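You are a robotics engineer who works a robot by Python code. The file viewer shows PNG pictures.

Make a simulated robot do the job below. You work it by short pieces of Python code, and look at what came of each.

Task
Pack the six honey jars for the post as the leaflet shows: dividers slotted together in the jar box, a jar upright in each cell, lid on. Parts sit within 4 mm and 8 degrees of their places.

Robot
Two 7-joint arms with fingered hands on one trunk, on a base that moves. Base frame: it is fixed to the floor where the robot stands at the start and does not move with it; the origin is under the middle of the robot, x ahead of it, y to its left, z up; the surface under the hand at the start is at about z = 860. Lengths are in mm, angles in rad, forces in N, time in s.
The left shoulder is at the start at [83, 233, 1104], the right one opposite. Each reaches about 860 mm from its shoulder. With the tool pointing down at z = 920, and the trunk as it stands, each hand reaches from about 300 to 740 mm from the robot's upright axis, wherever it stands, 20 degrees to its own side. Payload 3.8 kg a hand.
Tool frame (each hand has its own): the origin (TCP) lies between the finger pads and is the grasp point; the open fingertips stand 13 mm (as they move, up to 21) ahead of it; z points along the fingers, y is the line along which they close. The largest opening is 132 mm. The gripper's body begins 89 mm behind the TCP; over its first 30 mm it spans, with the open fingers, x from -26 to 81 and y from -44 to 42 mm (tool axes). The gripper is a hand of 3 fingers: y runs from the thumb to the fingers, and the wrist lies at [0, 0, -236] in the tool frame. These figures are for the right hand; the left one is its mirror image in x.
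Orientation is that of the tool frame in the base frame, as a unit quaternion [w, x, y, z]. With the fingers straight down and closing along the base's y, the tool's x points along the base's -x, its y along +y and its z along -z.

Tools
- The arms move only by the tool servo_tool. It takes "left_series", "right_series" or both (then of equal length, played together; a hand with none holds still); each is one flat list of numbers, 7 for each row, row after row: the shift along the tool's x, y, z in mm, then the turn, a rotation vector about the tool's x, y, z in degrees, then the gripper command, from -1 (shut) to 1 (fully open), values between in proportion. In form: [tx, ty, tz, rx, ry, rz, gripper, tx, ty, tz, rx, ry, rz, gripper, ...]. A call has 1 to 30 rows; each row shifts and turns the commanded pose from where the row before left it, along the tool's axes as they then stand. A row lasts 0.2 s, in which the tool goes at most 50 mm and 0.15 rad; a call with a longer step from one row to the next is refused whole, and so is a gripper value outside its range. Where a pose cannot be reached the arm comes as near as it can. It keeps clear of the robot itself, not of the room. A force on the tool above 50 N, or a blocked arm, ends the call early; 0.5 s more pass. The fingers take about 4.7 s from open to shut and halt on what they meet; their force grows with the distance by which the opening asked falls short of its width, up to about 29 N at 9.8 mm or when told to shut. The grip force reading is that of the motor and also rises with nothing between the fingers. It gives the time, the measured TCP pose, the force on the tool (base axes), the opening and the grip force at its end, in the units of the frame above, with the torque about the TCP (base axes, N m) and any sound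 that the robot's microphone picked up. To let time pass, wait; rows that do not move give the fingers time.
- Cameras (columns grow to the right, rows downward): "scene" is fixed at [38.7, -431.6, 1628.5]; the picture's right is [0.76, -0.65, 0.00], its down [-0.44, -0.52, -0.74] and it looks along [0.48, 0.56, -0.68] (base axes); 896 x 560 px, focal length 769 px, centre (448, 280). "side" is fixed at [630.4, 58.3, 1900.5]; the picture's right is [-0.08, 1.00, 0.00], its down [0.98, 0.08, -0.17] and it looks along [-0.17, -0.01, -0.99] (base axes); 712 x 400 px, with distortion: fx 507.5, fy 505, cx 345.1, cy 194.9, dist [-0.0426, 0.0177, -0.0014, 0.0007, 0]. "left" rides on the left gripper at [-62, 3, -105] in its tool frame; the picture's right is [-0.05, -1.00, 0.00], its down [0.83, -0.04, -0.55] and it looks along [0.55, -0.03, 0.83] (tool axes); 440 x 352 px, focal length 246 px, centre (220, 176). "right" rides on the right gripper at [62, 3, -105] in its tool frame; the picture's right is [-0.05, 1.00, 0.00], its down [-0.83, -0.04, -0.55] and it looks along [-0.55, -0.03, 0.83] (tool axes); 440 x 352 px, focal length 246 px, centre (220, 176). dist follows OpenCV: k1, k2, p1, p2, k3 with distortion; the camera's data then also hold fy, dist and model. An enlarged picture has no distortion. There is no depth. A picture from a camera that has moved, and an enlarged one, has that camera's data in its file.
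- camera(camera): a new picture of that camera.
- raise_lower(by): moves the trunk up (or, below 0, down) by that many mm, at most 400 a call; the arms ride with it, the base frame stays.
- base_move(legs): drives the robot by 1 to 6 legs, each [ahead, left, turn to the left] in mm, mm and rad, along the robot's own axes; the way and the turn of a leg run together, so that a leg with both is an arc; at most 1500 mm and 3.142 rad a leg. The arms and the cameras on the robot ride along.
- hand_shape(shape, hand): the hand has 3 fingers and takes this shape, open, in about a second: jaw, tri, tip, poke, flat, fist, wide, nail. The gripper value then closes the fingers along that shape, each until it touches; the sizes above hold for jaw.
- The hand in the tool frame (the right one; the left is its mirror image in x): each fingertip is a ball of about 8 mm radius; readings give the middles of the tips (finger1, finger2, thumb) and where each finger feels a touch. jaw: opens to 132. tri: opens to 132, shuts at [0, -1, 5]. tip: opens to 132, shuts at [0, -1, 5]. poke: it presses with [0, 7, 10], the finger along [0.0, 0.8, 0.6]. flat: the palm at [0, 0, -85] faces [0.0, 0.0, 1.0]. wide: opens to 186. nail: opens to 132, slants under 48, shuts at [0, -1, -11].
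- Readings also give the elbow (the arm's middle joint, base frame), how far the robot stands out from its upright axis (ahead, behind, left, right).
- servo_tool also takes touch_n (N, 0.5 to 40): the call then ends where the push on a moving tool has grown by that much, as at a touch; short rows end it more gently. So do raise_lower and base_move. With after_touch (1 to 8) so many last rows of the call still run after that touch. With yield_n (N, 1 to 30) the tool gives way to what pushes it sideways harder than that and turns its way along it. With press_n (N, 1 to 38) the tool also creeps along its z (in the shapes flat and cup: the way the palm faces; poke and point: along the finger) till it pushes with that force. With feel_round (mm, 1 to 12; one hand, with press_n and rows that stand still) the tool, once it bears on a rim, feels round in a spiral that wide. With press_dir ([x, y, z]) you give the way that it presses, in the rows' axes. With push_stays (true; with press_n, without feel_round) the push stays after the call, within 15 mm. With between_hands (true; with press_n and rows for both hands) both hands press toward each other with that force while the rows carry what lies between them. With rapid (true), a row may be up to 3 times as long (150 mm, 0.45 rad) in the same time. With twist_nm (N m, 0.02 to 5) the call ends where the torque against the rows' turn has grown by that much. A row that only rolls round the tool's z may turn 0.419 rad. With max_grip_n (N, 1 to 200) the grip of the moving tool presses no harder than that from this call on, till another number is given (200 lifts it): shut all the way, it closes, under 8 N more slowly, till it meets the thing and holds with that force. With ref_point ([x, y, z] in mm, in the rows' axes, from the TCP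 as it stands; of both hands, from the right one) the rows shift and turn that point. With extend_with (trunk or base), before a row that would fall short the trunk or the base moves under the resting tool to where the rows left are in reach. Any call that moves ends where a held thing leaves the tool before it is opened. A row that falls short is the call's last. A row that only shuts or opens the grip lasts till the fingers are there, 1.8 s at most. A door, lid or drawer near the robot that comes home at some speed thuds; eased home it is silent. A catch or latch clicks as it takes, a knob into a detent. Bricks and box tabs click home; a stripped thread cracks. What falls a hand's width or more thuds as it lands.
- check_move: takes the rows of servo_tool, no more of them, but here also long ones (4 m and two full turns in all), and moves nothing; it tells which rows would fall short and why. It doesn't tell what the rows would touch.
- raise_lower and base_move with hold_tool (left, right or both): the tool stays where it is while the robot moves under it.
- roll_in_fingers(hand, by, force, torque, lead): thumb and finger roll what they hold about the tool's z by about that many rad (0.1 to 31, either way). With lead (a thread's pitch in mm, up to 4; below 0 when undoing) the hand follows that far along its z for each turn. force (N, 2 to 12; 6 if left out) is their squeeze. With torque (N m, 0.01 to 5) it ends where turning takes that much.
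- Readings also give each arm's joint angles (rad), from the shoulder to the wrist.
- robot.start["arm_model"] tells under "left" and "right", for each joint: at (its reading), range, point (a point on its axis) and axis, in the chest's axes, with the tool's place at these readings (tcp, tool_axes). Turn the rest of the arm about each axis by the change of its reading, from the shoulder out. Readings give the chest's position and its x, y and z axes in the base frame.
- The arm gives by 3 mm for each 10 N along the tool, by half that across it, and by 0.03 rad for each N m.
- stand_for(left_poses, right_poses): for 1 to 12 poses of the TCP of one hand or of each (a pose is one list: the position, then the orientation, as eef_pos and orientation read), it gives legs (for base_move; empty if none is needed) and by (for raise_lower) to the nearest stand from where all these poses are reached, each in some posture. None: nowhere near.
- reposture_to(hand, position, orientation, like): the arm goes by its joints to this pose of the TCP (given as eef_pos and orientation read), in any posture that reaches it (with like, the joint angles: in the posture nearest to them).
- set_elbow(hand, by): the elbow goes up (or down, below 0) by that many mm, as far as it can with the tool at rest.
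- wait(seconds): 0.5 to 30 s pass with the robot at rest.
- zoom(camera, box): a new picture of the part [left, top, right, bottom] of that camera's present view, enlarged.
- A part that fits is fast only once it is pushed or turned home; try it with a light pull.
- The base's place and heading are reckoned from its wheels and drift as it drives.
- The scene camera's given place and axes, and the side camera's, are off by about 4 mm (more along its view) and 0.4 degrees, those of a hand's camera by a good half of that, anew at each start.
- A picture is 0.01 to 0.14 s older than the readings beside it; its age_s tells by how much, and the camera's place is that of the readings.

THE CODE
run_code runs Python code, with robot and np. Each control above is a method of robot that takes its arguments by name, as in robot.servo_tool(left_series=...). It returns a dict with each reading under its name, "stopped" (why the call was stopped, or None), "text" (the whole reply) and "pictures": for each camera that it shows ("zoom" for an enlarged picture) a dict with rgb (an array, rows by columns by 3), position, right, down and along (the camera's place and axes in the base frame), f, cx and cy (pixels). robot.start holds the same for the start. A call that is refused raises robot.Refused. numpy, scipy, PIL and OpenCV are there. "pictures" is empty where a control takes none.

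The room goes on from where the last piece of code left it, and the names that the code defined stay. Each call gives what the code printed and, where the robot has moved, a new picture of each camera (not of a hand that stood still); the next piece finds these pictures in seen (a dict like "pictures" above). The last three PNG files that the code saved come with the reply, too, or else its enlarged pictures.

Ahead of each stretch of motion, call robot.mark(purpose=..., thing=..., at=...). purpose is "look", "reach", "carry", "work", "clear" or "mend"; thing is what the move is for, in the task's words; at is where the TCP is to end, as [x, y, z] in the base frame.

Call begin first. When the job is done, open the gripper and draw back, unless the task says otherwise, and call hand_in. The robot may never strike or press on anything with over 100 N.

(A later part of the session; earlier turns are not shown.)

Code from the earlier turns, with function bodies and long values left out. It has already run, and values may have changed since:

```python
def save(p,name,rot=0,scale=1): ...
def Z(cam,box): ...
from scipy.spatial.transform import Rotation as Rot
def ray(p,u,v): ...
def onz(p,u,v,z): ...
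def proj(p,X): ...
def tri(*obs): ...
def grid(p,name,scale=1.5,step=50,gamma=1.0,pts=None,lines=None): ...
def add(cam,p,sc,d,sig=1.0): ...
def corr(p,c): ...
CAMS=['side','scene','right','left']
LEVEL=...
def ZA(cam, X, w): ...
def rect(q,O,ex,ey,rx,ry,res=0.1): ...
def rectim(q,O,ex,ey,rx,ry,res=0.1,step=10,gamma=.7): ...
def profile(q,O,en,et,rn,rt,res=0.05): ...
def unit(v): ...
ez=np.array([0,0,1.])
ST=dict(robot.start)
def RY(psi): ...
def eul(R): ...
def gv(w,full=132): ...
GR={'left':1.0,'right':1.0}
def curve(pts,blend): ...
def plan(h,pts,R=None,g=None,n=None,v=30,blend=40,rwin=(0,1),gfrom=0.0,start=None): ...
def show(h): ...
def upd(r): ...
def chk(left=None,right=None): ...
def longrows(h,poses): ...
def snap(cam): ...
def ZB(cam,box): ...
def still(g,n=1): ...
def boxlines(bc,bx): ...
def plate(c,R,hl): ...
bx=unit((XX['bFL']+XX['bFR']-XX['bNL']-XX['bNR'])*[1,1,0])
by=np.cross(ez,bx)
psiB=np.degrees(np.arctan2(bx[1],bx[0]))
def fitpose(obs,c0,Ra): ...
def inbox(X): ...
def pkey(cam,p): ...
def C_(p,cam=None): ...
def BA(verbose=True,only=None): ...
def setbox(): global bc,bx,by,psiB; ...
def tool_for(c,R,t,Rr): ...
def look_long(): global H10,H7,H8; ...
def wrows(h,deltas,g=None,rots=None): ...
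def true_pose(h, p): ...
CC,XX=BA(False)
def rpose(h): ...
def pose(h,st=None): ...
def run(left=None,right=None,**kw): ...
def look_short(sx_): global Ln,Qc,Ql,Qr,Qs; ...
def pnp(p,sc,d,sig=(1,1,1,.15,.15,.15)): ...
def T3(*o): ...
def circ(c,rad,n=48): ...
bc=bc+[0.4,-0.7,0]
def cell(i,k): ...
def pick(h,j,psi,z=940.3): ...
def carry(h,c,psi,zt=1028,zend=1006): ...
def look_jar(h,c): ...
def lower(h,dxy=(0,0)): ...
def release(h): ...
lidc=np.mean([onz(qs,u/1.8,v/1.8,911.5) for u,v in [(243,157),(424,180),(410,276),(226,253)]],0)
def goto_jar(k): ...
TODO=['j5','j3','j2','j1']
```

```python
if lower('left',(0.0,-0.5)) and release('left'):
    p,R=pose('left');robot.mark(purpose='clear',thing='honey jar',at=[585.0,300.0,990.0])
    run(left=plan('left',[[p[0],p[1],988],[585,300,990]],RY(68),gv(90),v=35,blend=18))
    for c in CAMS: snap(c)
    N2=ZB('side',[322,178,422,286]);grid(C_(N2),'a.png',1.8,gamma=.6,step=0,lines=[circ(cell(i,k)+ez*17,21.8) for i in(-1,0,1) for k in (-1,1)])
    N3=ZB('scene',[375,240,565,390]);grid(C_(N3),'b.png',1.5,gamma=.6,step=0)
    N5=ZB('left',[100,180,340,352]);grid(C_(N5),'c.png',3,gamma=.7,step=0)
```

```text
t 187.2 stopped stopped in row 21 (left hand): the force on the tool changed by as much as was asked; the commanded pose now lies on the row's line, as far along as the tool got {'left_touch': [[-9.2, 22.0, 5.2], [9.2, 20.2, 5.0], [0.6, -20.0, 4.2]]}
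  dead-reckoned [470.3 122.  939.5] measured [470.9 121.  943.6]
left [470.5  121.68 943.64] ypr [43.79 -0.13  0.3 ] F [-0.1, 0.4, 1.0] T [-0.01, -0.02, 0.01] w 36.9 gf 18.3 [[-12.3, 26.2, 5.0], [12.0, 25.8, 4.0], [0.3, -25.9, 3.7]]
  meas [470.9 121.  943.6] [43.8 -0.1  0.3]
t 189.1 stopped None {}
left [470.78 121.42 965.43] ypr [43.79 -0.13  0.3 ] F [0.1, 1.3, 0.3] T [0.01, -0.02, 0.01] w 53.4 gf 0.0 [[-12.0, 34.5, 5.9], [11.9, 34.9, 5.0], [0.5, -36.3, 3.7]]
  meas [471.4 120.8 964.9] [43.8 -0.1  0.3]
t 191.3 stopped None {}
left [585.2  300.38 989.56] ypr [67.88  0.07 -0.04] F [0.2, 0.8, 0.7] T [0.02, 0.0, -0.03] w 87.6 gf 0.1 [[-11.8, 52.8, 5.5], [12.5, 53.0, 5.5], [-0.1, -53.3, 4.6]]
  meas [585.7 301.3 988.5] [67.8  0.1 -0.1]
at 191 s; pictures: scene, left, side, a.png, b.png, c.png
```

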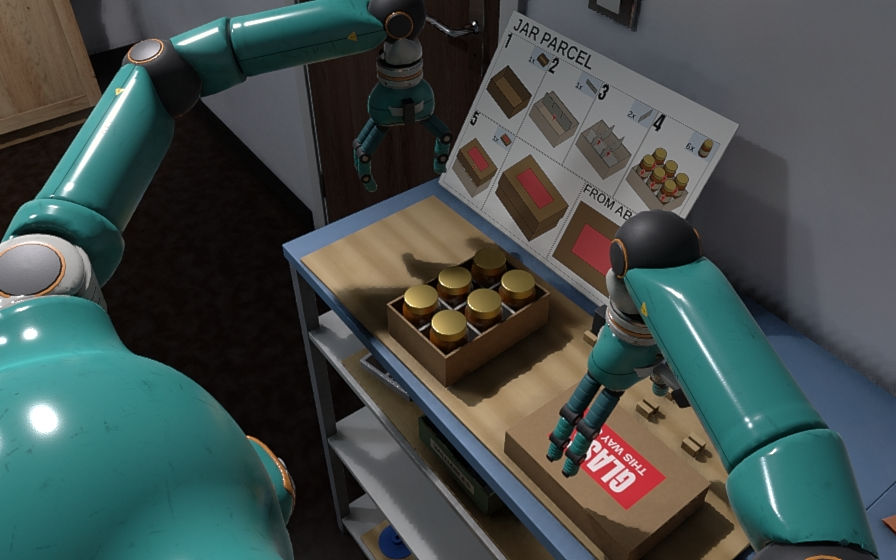

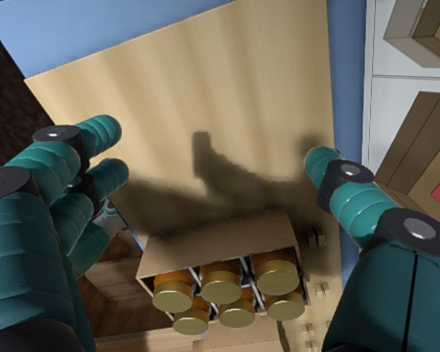

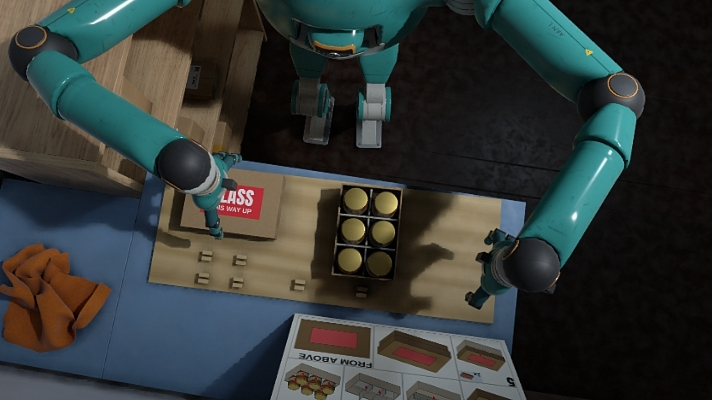

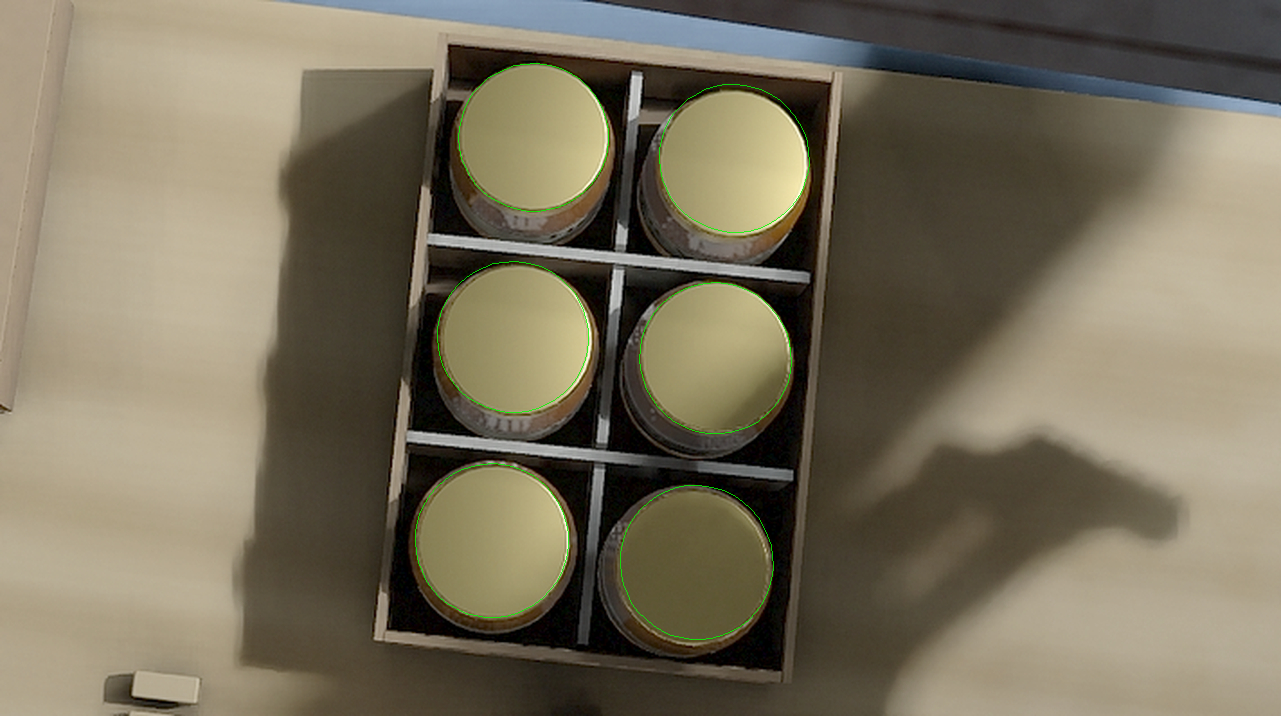

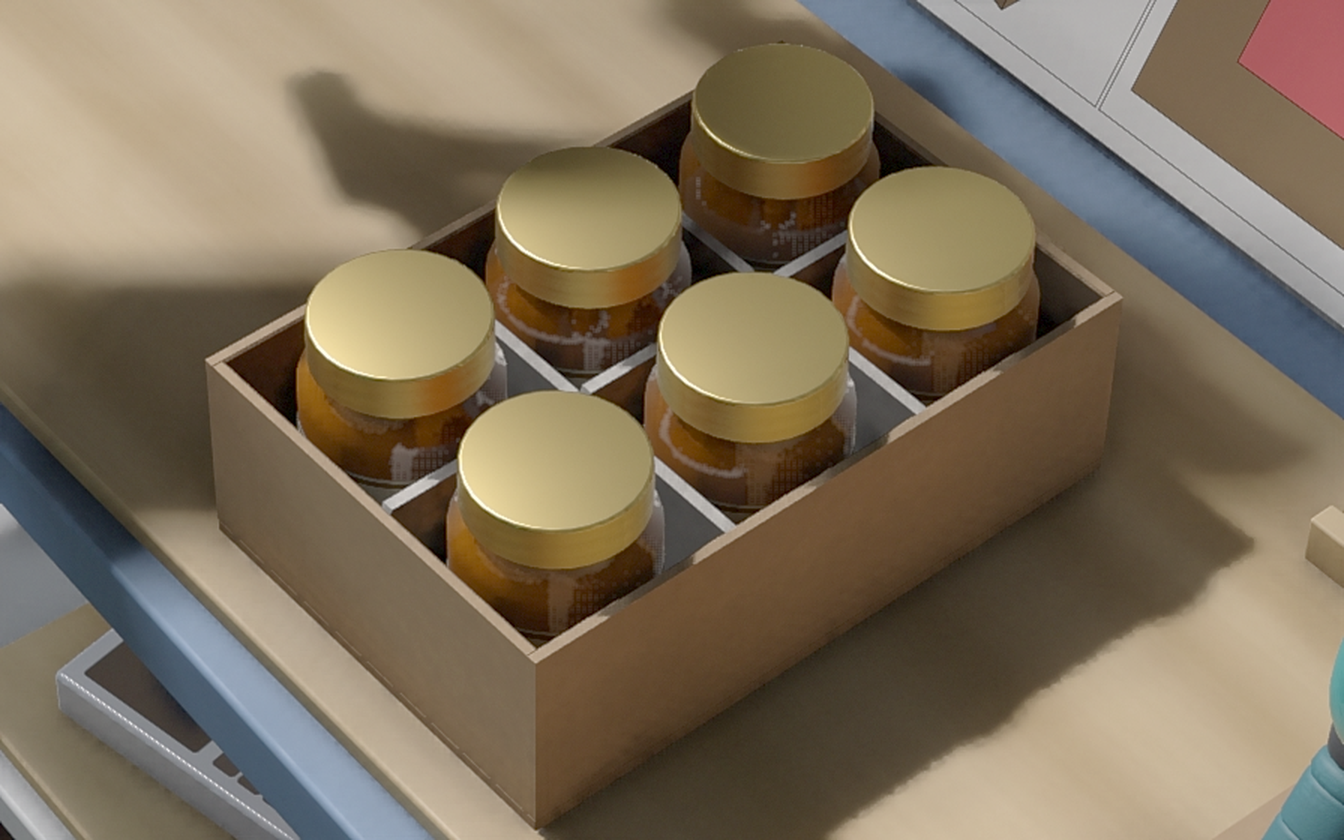

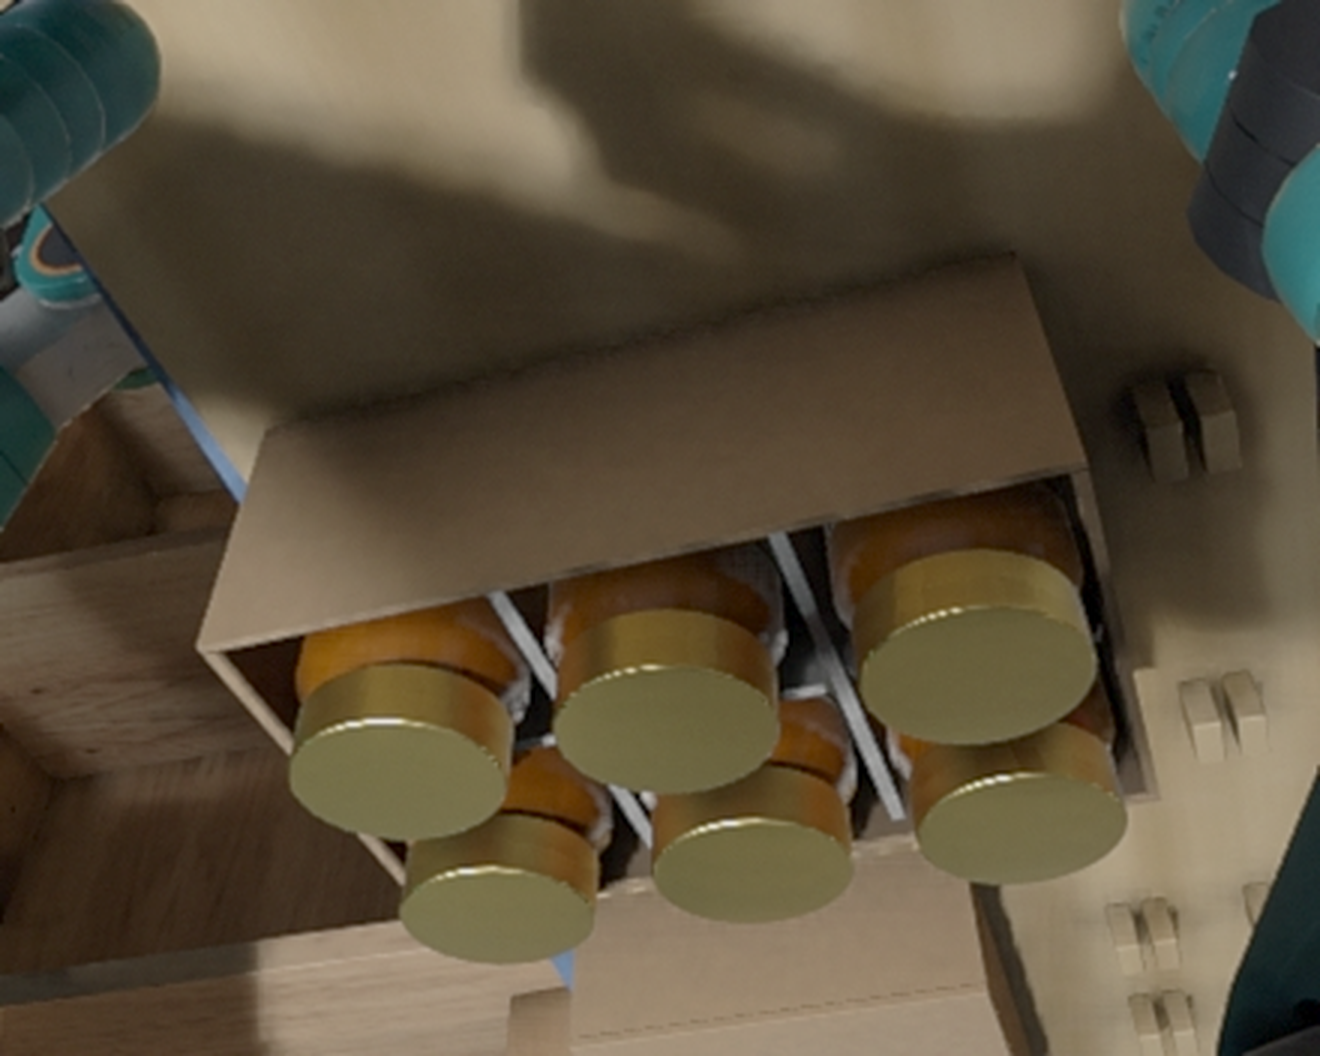

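```python
n2,n3=C_(N2),C_(N3)
for k,o in dict(bNR=[(n2,1.8,(438,33)),(n3,1.5,(536,664))],bNL=[(n2,1.8,(843,72)),(n3,1.5,(206,361))],bFR=[(n2,1.8,(374,639)),(n3,1.5,(1122,296))]).items():
    XX[k],e=T3(*o);print(k,XX[k],e)
XX['bFL']=onz(n2,791/1.8,683/1.8,927);setbox();bc[2]=927
with np.printoptions(precision=2): print(bc,psiB,inbox([XX[n] for n in LEVEL[0]]))
Qr=ZB('right',[60,0,380,256]);grid(C_(Qr),'a.png',3,gamma=.8,step=0)
Qc=ZB('scene',[490,360,750,560]);grid(C_(Qc),'b.png',1.5,gamma=.7,step=0)
Qs=ZB('side',[165,155,305,250]);grid(C_(Qs),'c.png',1.8,gamma=.8,step=0)
chk(right=longrows('right',[([484,-180,907],RY(87.5)),([484,-180,1000],RY(87.5)),([505,-45,1000],RY(43)),([527,92,1000],RY(-1.5)),([527,92,940],RY(-1.5))]))
chk(right=longrows('right',[([484,-180,907],RY(87.5)),([484,-180,1000],RY(87.5)),([505,-45,1000],RY(133)),([527,92,1000],RY(178.5)),([527,92,940],RY(178.5))]))
print(ST['right_joint angles'])
```

```text
bNR [435.9  33.8 926.3] [0.0, 0.0]
bNL [438.3 154.7 926.5] [0.15, 0.15]
bFR [615.2  29.9 927.3] [0.17, 0.17]
[526.89  92.2  927.  ] -1.2989787732124018 [[-89.67 -60.48  -0.68]
 [-89.99  60.48  -0.49]
 [ 90.    60.33   0.  ]
 [ 89.66 -60.33   0.31]]
every row is in reach
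right fingertips at the last pose, as now bent (base frame): [[520.0, 166.0, 934.0], [544.0, 165.0, 934.0], [527.0, 17.0, 935.0]]
every row is in reach
right fingertips at the last pose, as now bent (base frame): [[539.0, 17.0, 934.0], [515.0, 18.0, 934.0], [532.0, 167.0, 935.0]]
[2.059, 1.232, -1.293, 1.861, -1.304, 1.63, 1.152]
at 191 s; pictures: scene, side, a.png, b.png, c.png
```

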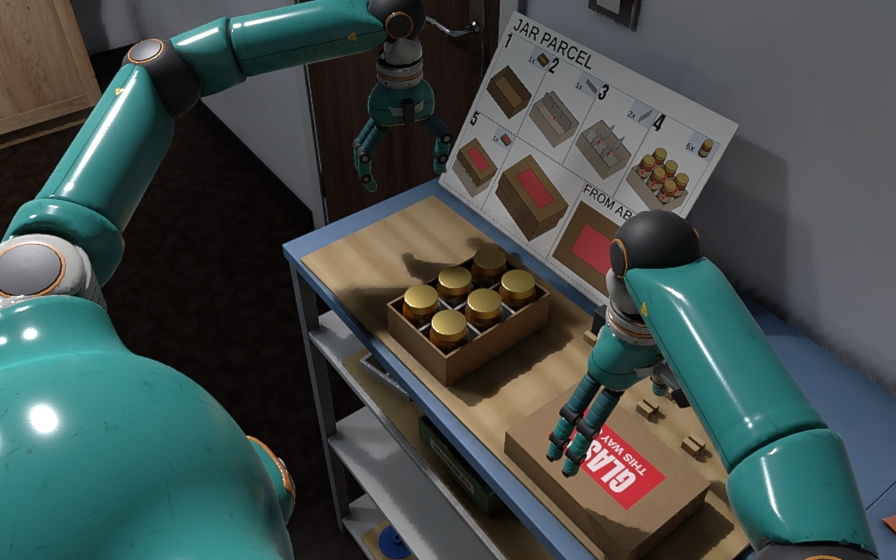

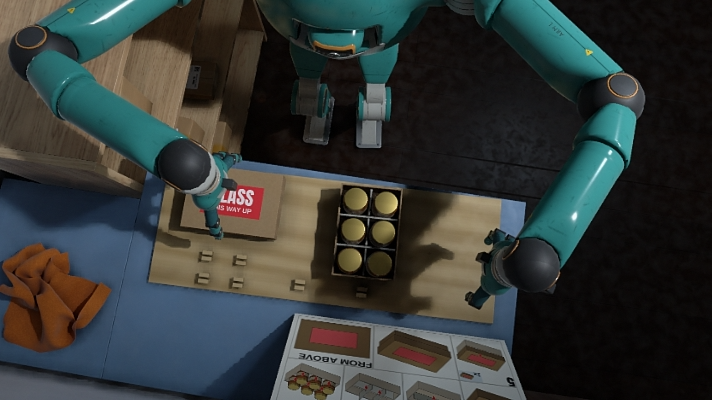

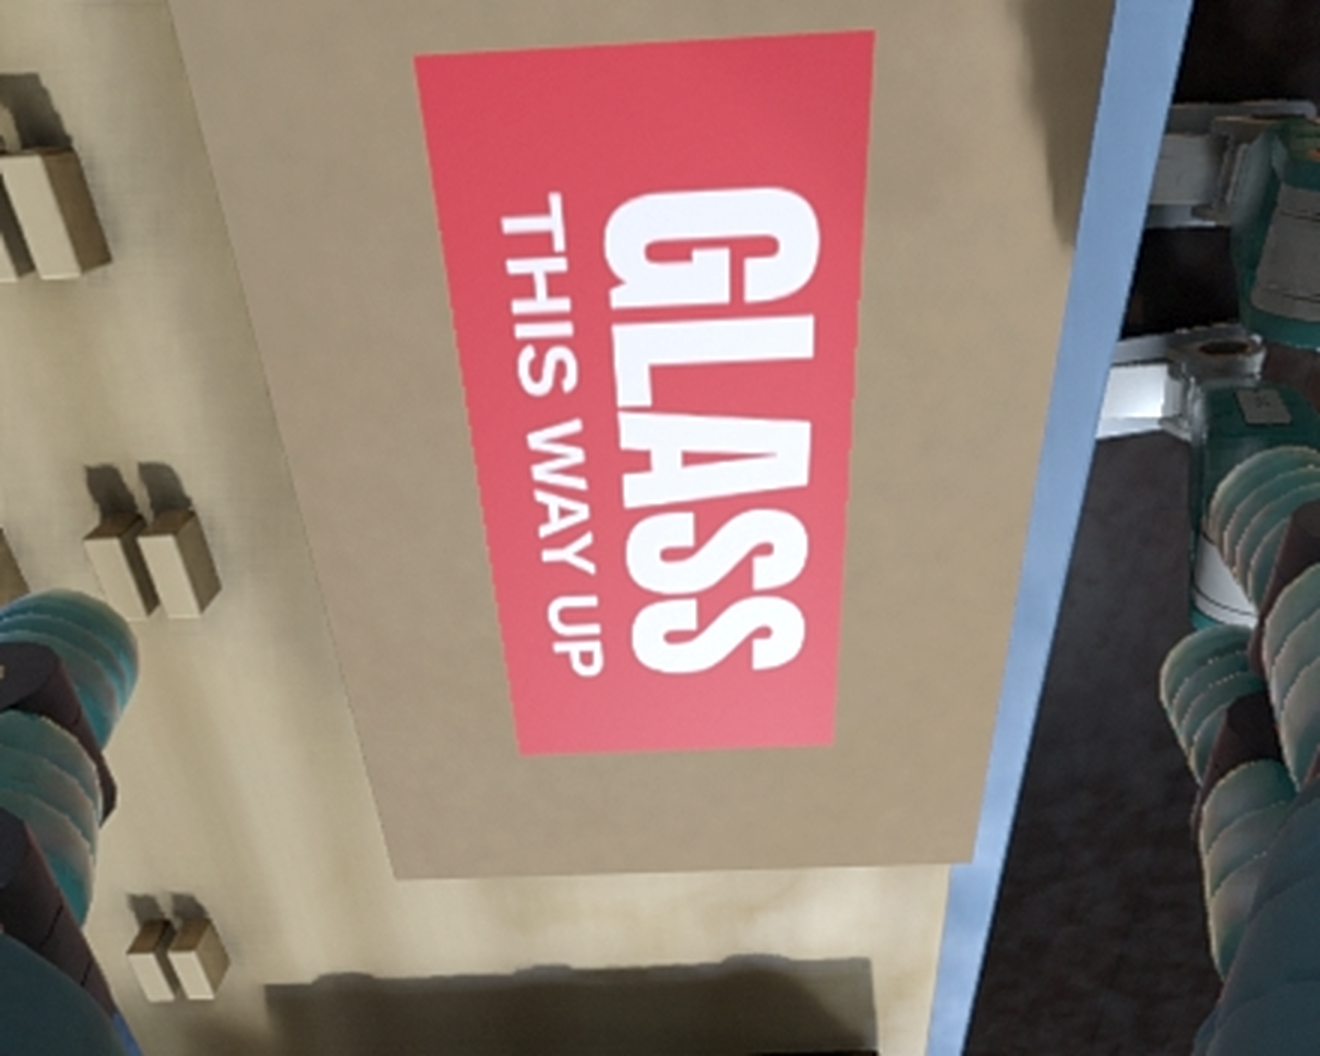

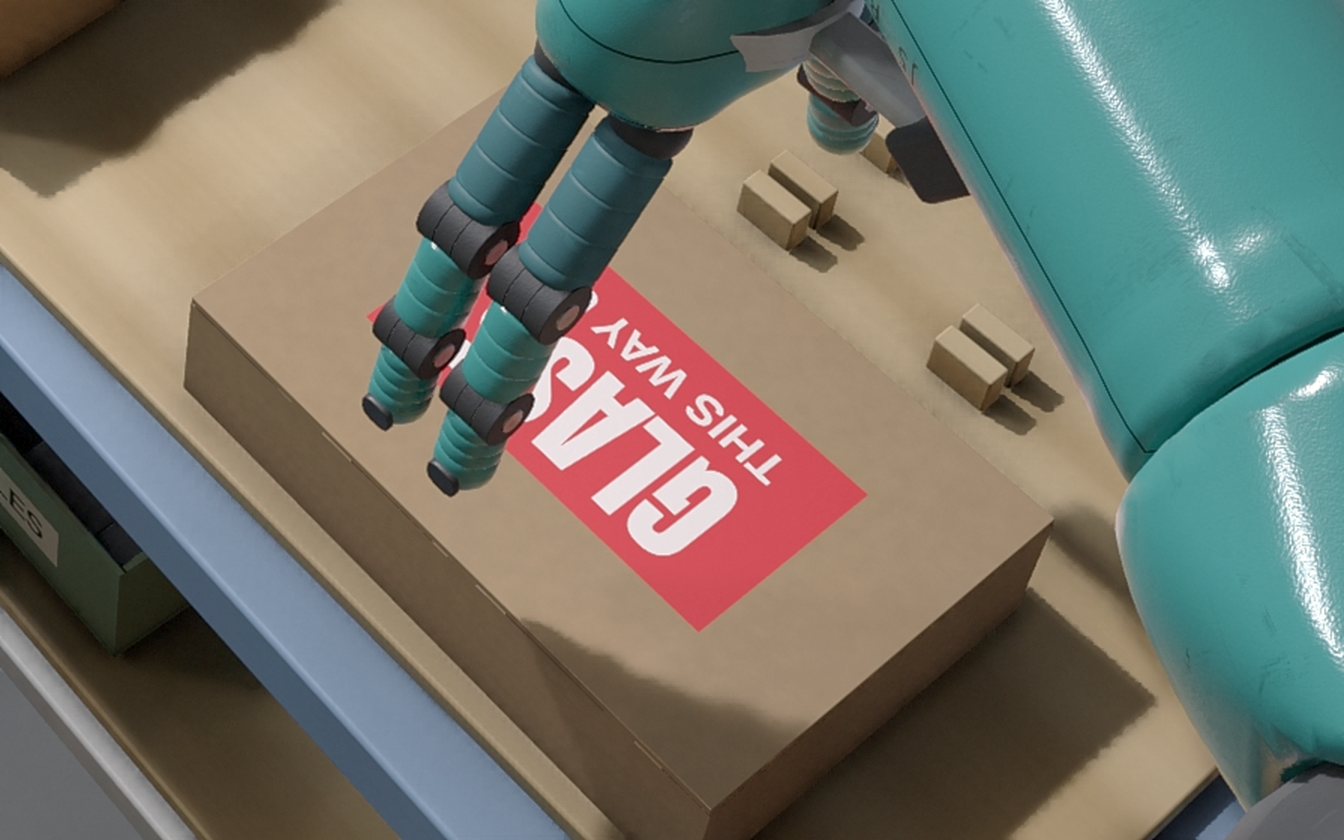

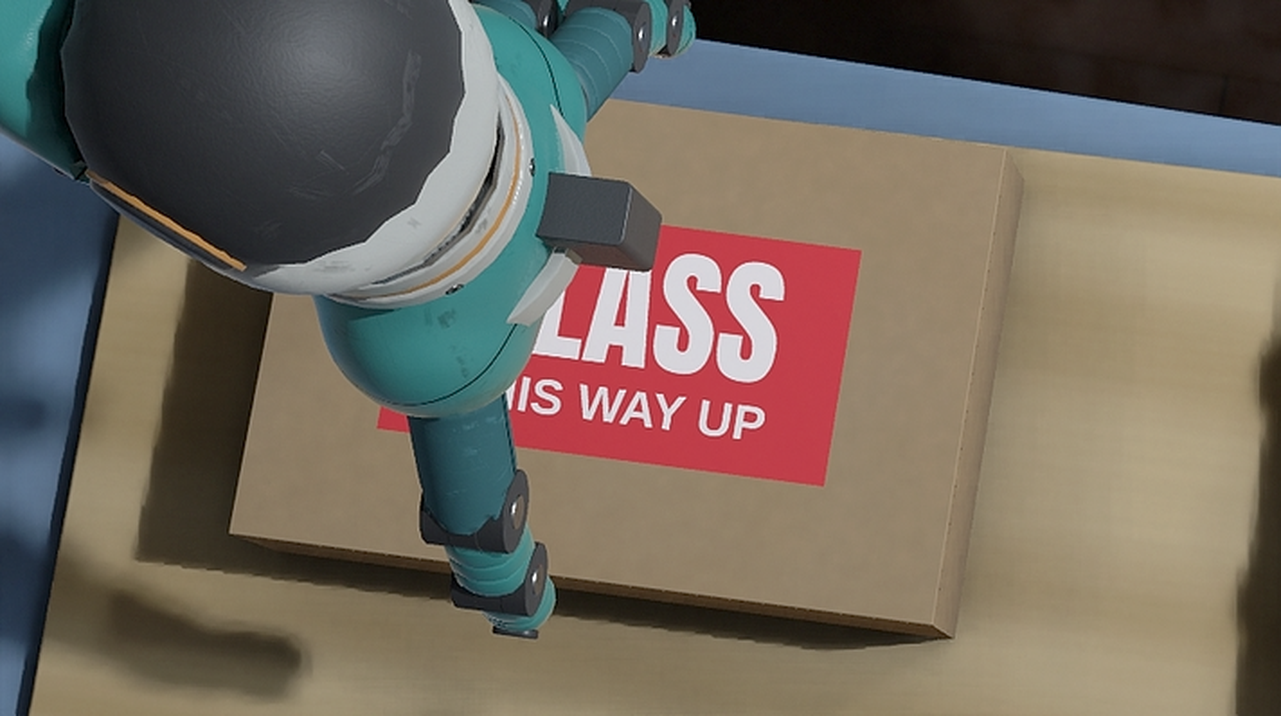

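```python
qr,qc,qs=C_(Qr),C_(Qc),C_(Qs)
rl,rw=59.8,31.8
ob=[(qr,3,(rl,-rw,0),(414,57)),(qr,3,(rl,rw,0),(875,29)),(qr,3,(-rl,rw,0),(833,744)),(qr,3,(-rl,-rw,0),(520,755)),(qr,3,(-93.6,64.3,0),(972,862)),(qr,3,(-93.6,-64.3,0),(395,880)),
(qc,1.5,(-93.6,64.3,0),(192,298)),(qc,1.5,(93.6,64.3,0),(710,810)),(qc,1.5,(93.6,-64.3,0),(1053,521)),(qc,1.5,(rl,rw,0),(699,632)),(qc,1.5,(rl,-rw,0),(868,494)),
(qs,1.8,(-93.6,-64.3,0),(934,625)),(qs,1.8,(-93.6,64.3,0),(1005,147)),(qs,1.8,(93.6,-64.3,0),(229,533)),(qs,1.8,(-rl,rw,0),(862,251)),(qs,1.8,(-rl,-rw,0),(824,486)),(qs,1.8,(rl,-rw,0),(377,429))]
cD,RD=fitpose(ob,lidc,RY(87.5));print(cD,eul(RD));psiD=eul(RD)[0]
robot.mark(purpose='reach',thing='lid',at=[float(cD[0]),float(cD[1]),905.0])
r=upd(robot.hand_shape(shape='wide',hand='right'));GR['right']=1.0
G=cD+RY(psiD).apply([0,0.3,0]);G[2]=905
r=run(right=plan('right',[G],RY(psiD),gv(148,186),n=8))
```

```text
res [-1.2 -1.1 -0.6 -1.2 -0.4 -0.4 -0.4 -0.5  0.3  0.1 -0.4  0.  -0.4 -0.3  0.1 -0.2  0.2 -0.7 -0.4  0.1 -0.4  0.4 -0.2 -0.4  0.3  0.1  0.3 -0.1  0.2 -0.3  0.3
 -0.3  0.4 -0.4]
[ 484.5 -179.7  911.7] [87.2  0.2 -0.1]
t 194.1 stopped None {}
right [ 484.43 -179.22  904.69] ypr [86.89 -0.23  0.11] F [0.2, -0.4, 0.1] T [0.03, -0.01, -0.01] w 146.1 gf 0.1 [[12.2, 81.6, 0.6], [-12.1, 81.5, -0.2], [0.4, -82.8, -1.0]]
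  meas [ 484.9 -178.2  904. ] [86.8 -0.3  0.2]
at 194 s; pictures: scene, right, side
```

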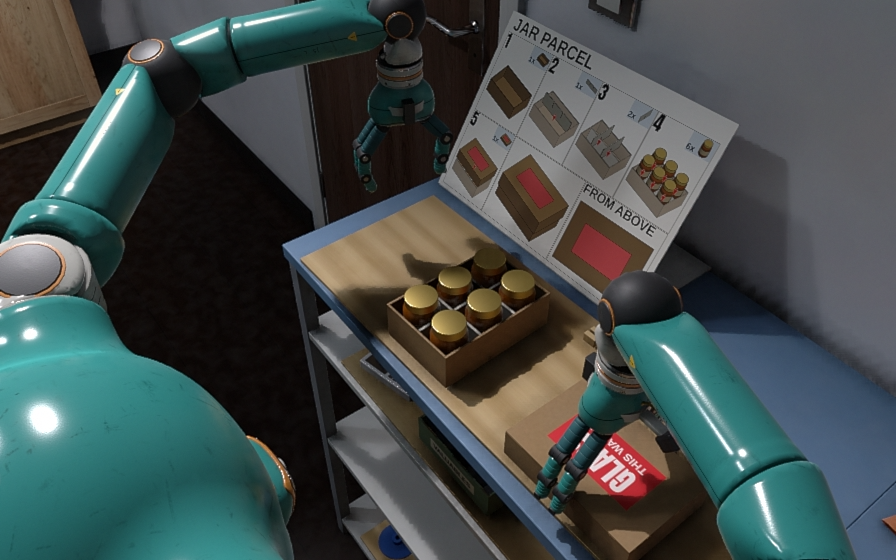

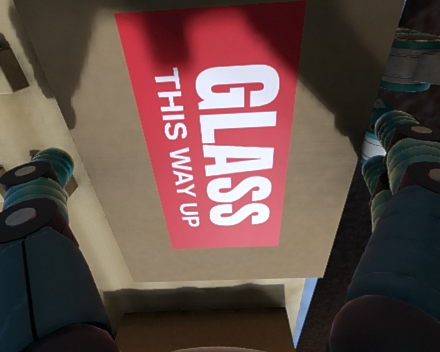

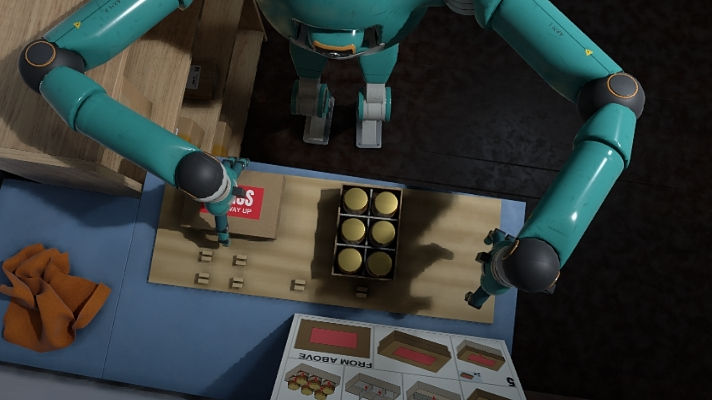

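```python
r=run(right=still(-1),max_grip_n=12)
t=r.get('right_touch')
if t and all(t):
    pR,RR=pose('right');dt=RR.inv().apply(cD-pR);dR=RR.inv()*RY(psiD);print(dt)
    T,Rt=tool_for(bc+ez*52,RY(psiB+180),dt,dR);print(T,eul(Rt))
    robot.mark(purpose='carry',thing='lid',at=[float(T[0]),float(T[1]),940.0])
    rows=plan('right',[[pR[0],pR[1],1000],[T[0],T[1],1000],T],Rt,-1,v=28,blend=22,rwin=(0.18,0.85));print(len(rows))
    chk(right=rows)
```

```text
t 195.9 stopped None {'left_mean force': [0.15, 0.14, -0.03], 'right_mean force': [0.0, -0.16, 0.18], 'right_touch': [[10.9, 63.1, -0.1], [-12.0, 62.8, 0.0], [0.4, -65.9, -5.9]]}
right [ 484.55 -179.1   905.  ] ypr [86.8  -0.02  0.2 ] F [-0.2, 0.6, 0.4] T [0.04, -0.06, 0.08] w 124.6 gf 12.3 [[11.5, 69.1, 4.7], [-11.8, 69.3, 5.2], [-0.7, -73.5, 4.6]]
  meas [ 484.8 -178.8  905.7] [86.8  0.1  0.2]
[ 0.6 -0.  -6.8]
[526.3  92.2 972.2] [178.3   0.2   0. ]
22
every row is in reach
right fingertips at the last pose, as now bent (base frame): [[537.0, 23.0, 966.0], [513.0, 23.0, 966.0], [529.0, 165.0, 966.0]]
at 196 s; pictures: scene, right, side
```

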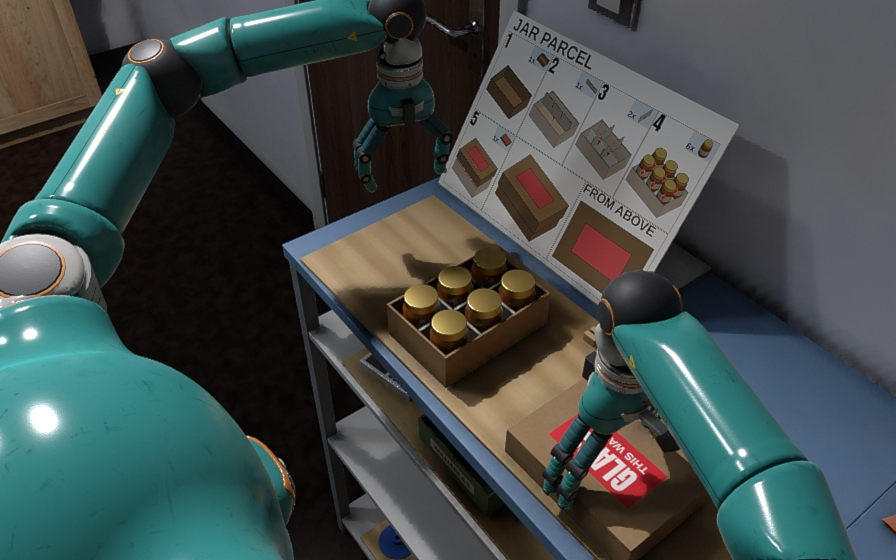

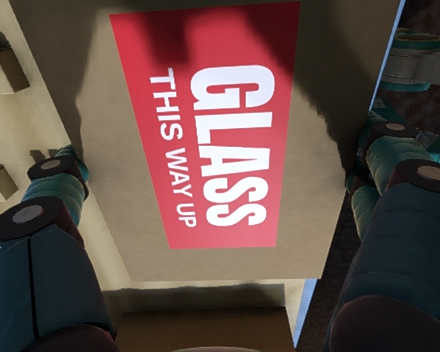

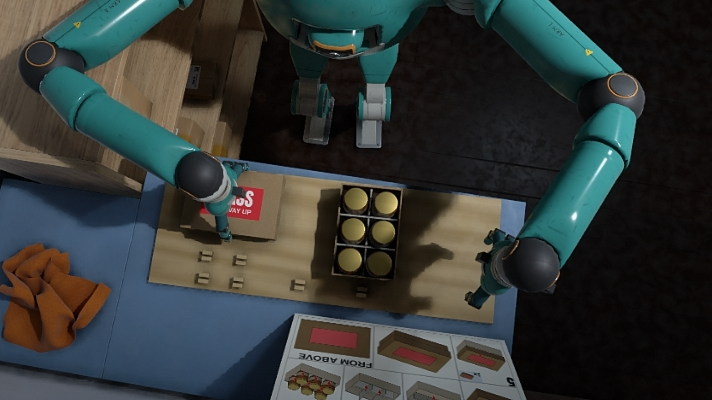

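```python
dt[1]=-1.5;dR=Rot.identity()
T,Rt=tool_for(bc+ez*64,RY(psiB+180),dt,dR)
r=run(right=plan('right',[[pR[0],pR[1],1005],[T[0],T[1],1005],T],Rt,-1,v=28,blend=20,rwin=(0.18,0.85)))
def lidlines(c,R):
    P=lambda z:[c+R.apply([93.6*a,64.35*b,z]) for a,b in [(1,1),(1,-1),(-1,-1),(-1,1),(1,1)]]
    return [P(0),P(42)]
def look_lid(lines=True):
    global Qr,Ql,Qc,Qs
    for c in CAMS: snap(c)
    pR,RR=pose('right');c=pR+RR.apply(dt)
    with np.printoptions(precision=2): print('pred',inbox(c),eul(RR*dR))
    Ln=(boxlines(bc,bx)[:1]+lidlines(c,RR*dR)) if lines else None
    Ql=ZB('left',[100,180,340,352]);grid(C_(Ql),'a.png',3,gamma=.6,step=0,lines=Ln)
    Qc=ZB('scene',[370,230,570,390]);grid(C_(Qc),'b.png',1.5,gamma=.6,step=0,lines=Ln)
    Qs=ZB('side',[320,172,422,288]);grid(C_(Qs),'c.png',1.8,gamma=.7,step=0,lines=Ln)
look_lid(False)
```

```text
t 200.7 stopped None {'right_touch': [[10.6, 63.1, 0.3], [-12.1, 63.5, 0.7], [0.1, -65.8, -5.3]]}
right [526.39  90.64 984.12] ypr [178.81  -0.08  -0.  ] F [-0.1, -0.2, -0.8] T [0.01, -0.01, 0.01] w 123.9 gf 12.3 [[11.5, 69.1, 4.7], [-11.8, 69.3, 5.2], [-0.7, -73.5, 4.6]]
  meas [526.6  90.5 983.8] [178.9  -0.1  -0. ]
pred [ 0.08 -0.07 63.88] [178.81  -0.08  -0.  ]
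at 201 s; pictures: scene, right, side, a.png, b.png, c.png
```

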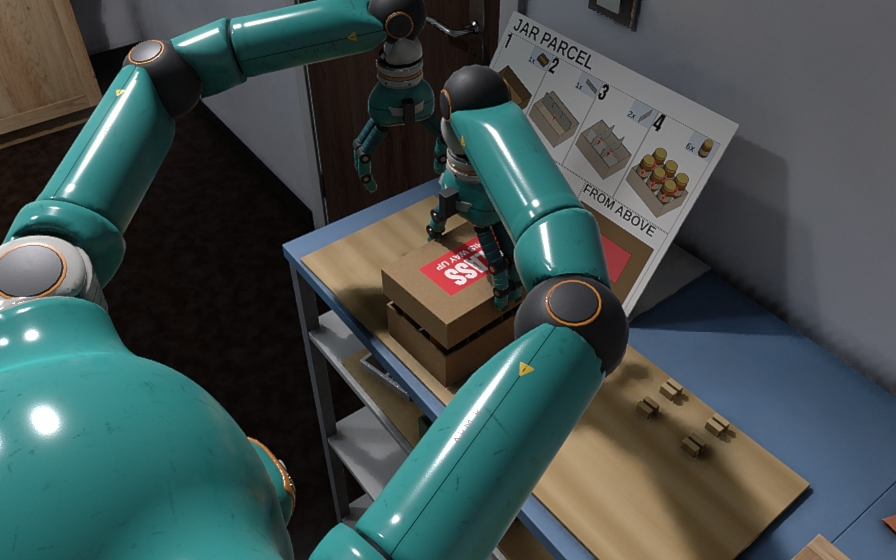

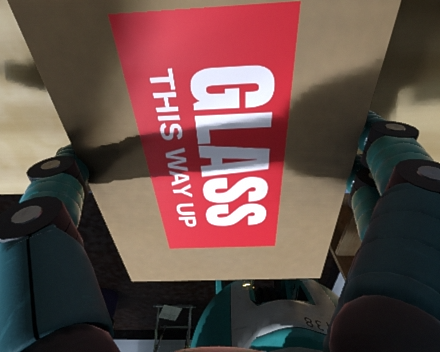

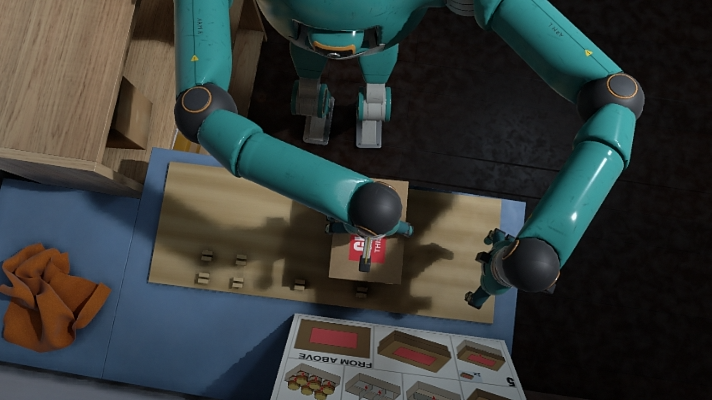

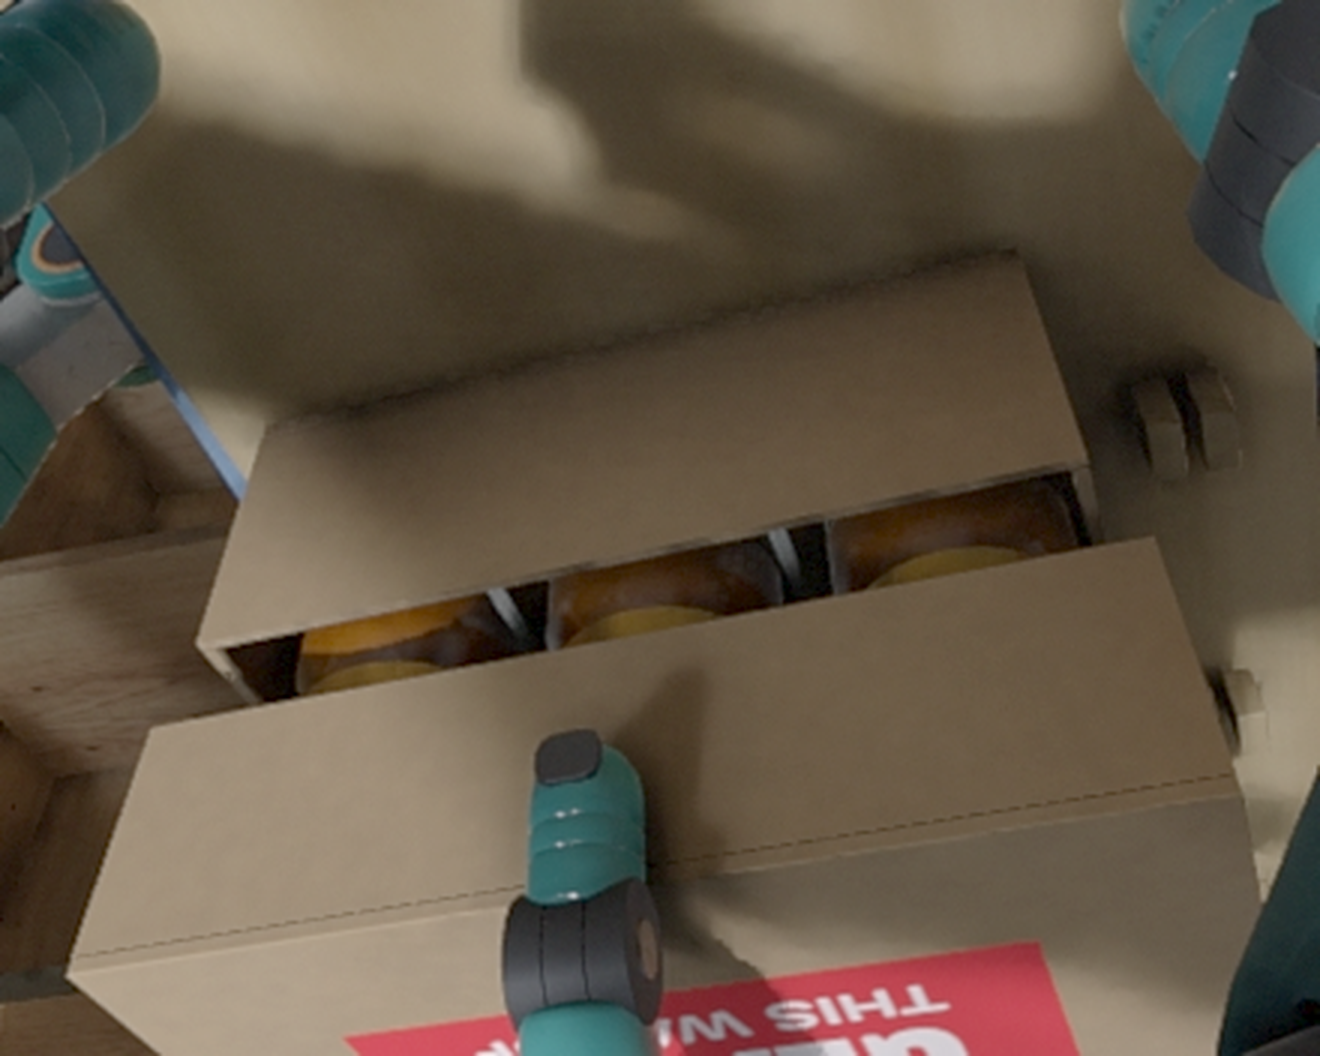

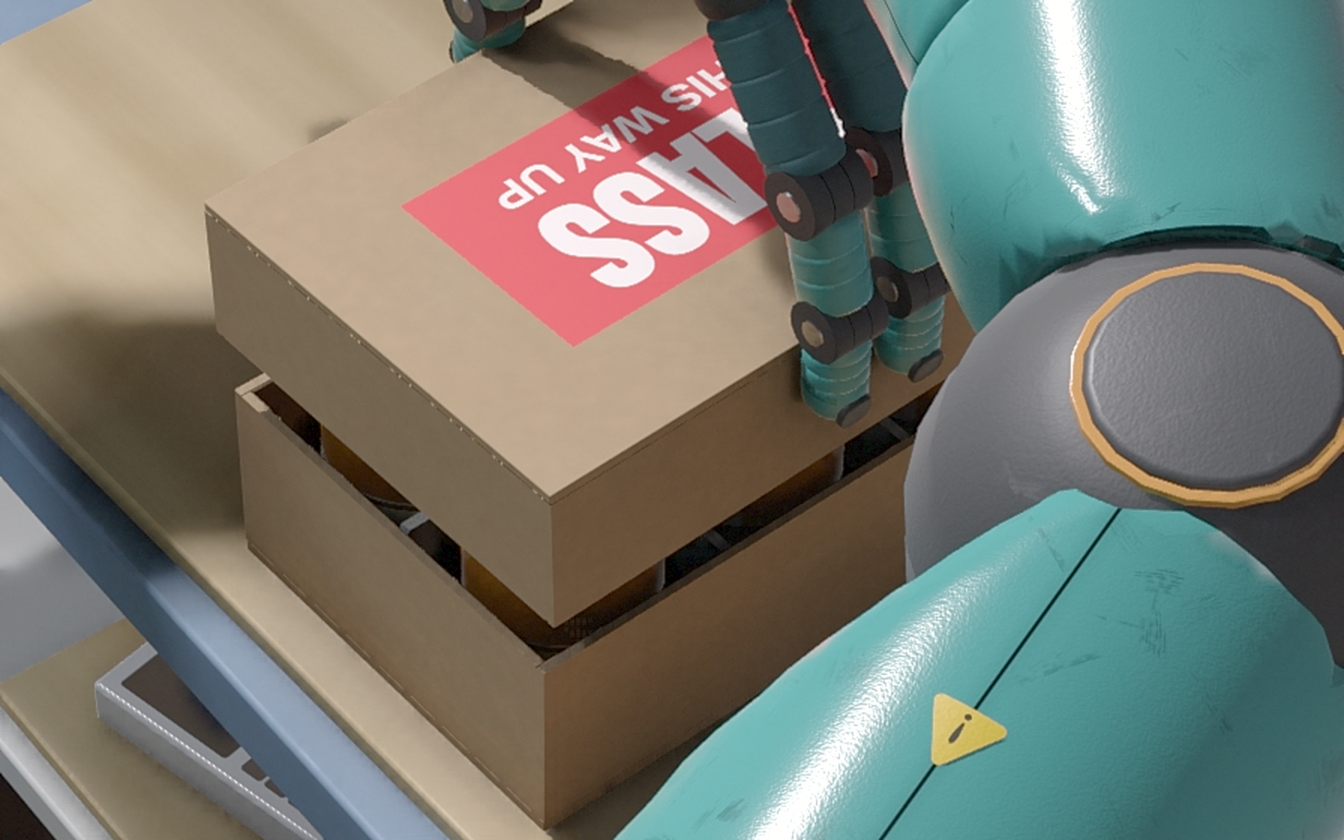

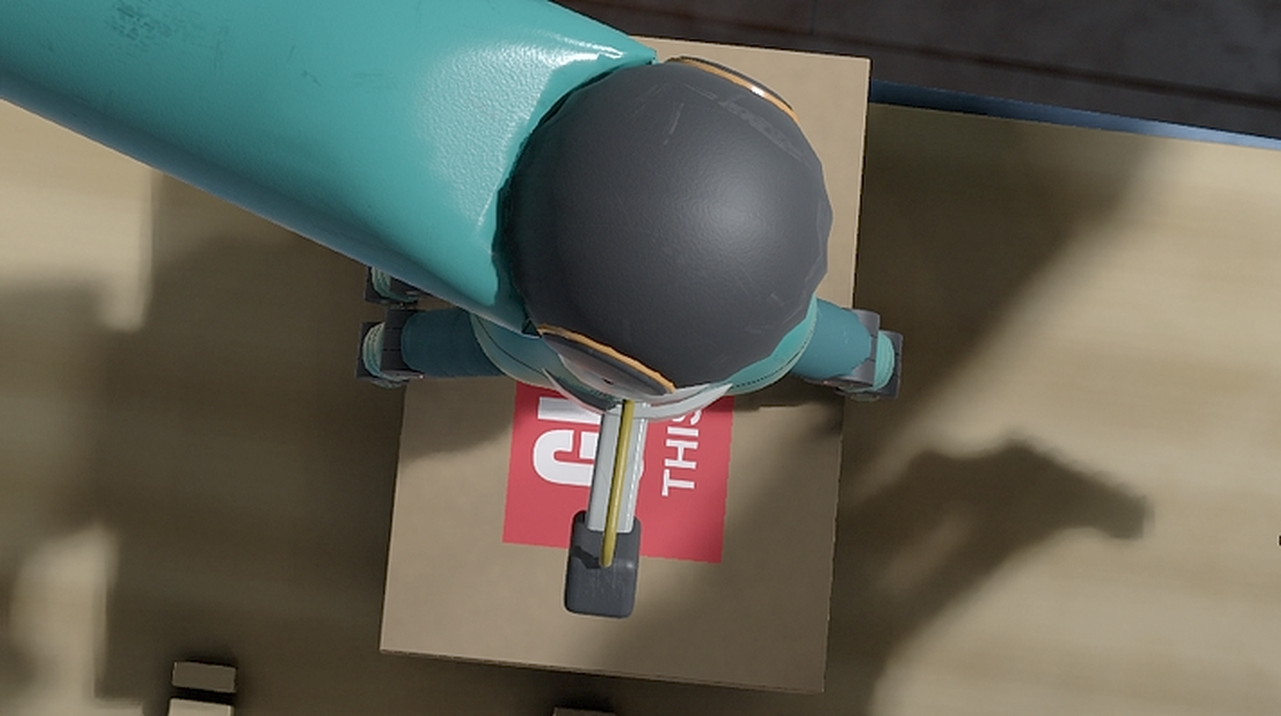

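```python
def BC(a,b,z=0): return bc+bx*89.8*a+by*60.4*b-ez*z
Hb=57.8
ql=pnp(Ql,3,[(BC(-1,1),(196,643)),(BC(1,1),(1088,457)),(BC(-1,1,Hb),(266,428)),(BC(1,1,Hb),(1017,250))])
qc=pnp(Qc,1.5,[(BC(-1,1),(235,390)),(BC(-1,-1),(545,673)),(BC(-1,1,Hb),(249,551)),(BC(-1,-1,Hb),(547,830))],sig=(.5,.5,.5,.01,.01,.01))
qs=C_(Qs)
print('side check',[inbox(onz(n2,u/1.8,v/1.8,927)) for u,v in [(438,33),(843,72),(791,683),(374,639)]])
a,b=93.6,64.35
ob=[(ql,3,(-a,-b,42),(150,729)),(ql,3,(a,-b,42),(1156,536)),(ql,3,(-a,-b,0),(66,976)),(ql,3,(a,-b,0),(1241,793)),(ql,3,(-rl,-rw,0),(345,1038)),(ql,3,(rl,-rw,0),(1039,941)),
(qc,1.5,(-a,-b,0),(204,204)),(qc,1.5,(-a,-b,42),(216,328)),(qc,1.5,(-a,b,0),(551,497)),(qc,1.5,(-a,b,42),(554,627)),(qc,1.5,(-rl,-rw,0),(402,207)),(qc,1.5,(-rl,rw,0),(574,347)),
(qs,1.8,(-a,-b,0),(870,58)),(qs,1.8,(a,-b,0),(824,691)),(qs,1.8,(a,b,0),(380,649)),(qs,1.8,(rl,rw,0),(502,542)),(qs,1.8,(rl,-rw,0),(722,563))]
pR,RR=pose('right')
cD,RD=fitpose(ob,pR+RR.apply(dt),RR)
with np.printoptions(precision=2): print(psiB+180,inbox(cD),eul(RD),'\n',inbox(cD+RD.apply([[a,b,42],[a,-b,42],[-a,-b,42],[-a,b,42]])))
```

```text
pnp left [-0.06  0.66  0.42  0.04  0.   -0.08] [ 0.25  0.33 -0.15  0.29 -0.02 -0.25 -0.07 -0.29]
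pnp scene [-0.28 -0.05 -0.06  0.   -0.    0.  ] [ 0.36 -0.12  0.03  0.09 -0.13 -0.56 -0.35  0.58]
side check [array([-89.5, -60.5,   0. ]), array([-90. ,  60.5,   0. ]), array([90. , 60.3,  0. ]), array([ 89.8, -60.5,   0. ])]
res [ 0.   0.6 -0.3  0.8 -0.  -0.1  0.2  0.1 -0.9 -0.5 -0.2 -0.5  0.3 -0.8  0.5 -0.   0.2  0.   0.2 -0.4 -0.1  0.1  0.   0.4  0.1  0.4  0.1  0.   0.  -0.2  0.4
 -0.  -0.2 -0.1]
178.7010212267876 [ 1.8   0.32 63.91] [179.13  -0.74  -0.59] 
 [[ 96.42 -63.73  23.79]
 [ 95.46  64.96  22.49]
 [-91.72  63.54  20.05]
 [-90.76 -65.15  21.35]]
at 201 s; pictures: none, as the robot has not moved
```

```python
dt=RR.inv().apply(cD-pR);dR=RR.inv()*RD
T,Rt=tool_for(bc+ez*45.5,RY(psiB+180),dt,dR)
r=run(right=plan('right',[T],Rt,-1,n=5),touch_n=3)
look_lid(False)
```

```text
t 202.0 stopped None {'right_touch': [[11.0, 62.5, 0.7], [-12.0, 63.2, 0.3], [-0.3, -65.8, -4.9]]}
right [524.64  90.43 965.47] ypr [178.31   0.83   0.43] F [0.6, 0.3, 0.0] T [0.0, -0.01, 0.02] w 123.9 gf 12.1 [[11.5, 69.1, 4.7], [-11.8, 69.3, 5.2], [-0.7, -73.5, 4.6]]
  meas [525.   90.4 964.9] [178.3   0.9   0.4]
pred [ 0.19  0.01 45.23] [178.64   0.18  -0.17]
at 202 s; pictures: scene, right, side, a.png, b.png, c.png
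```

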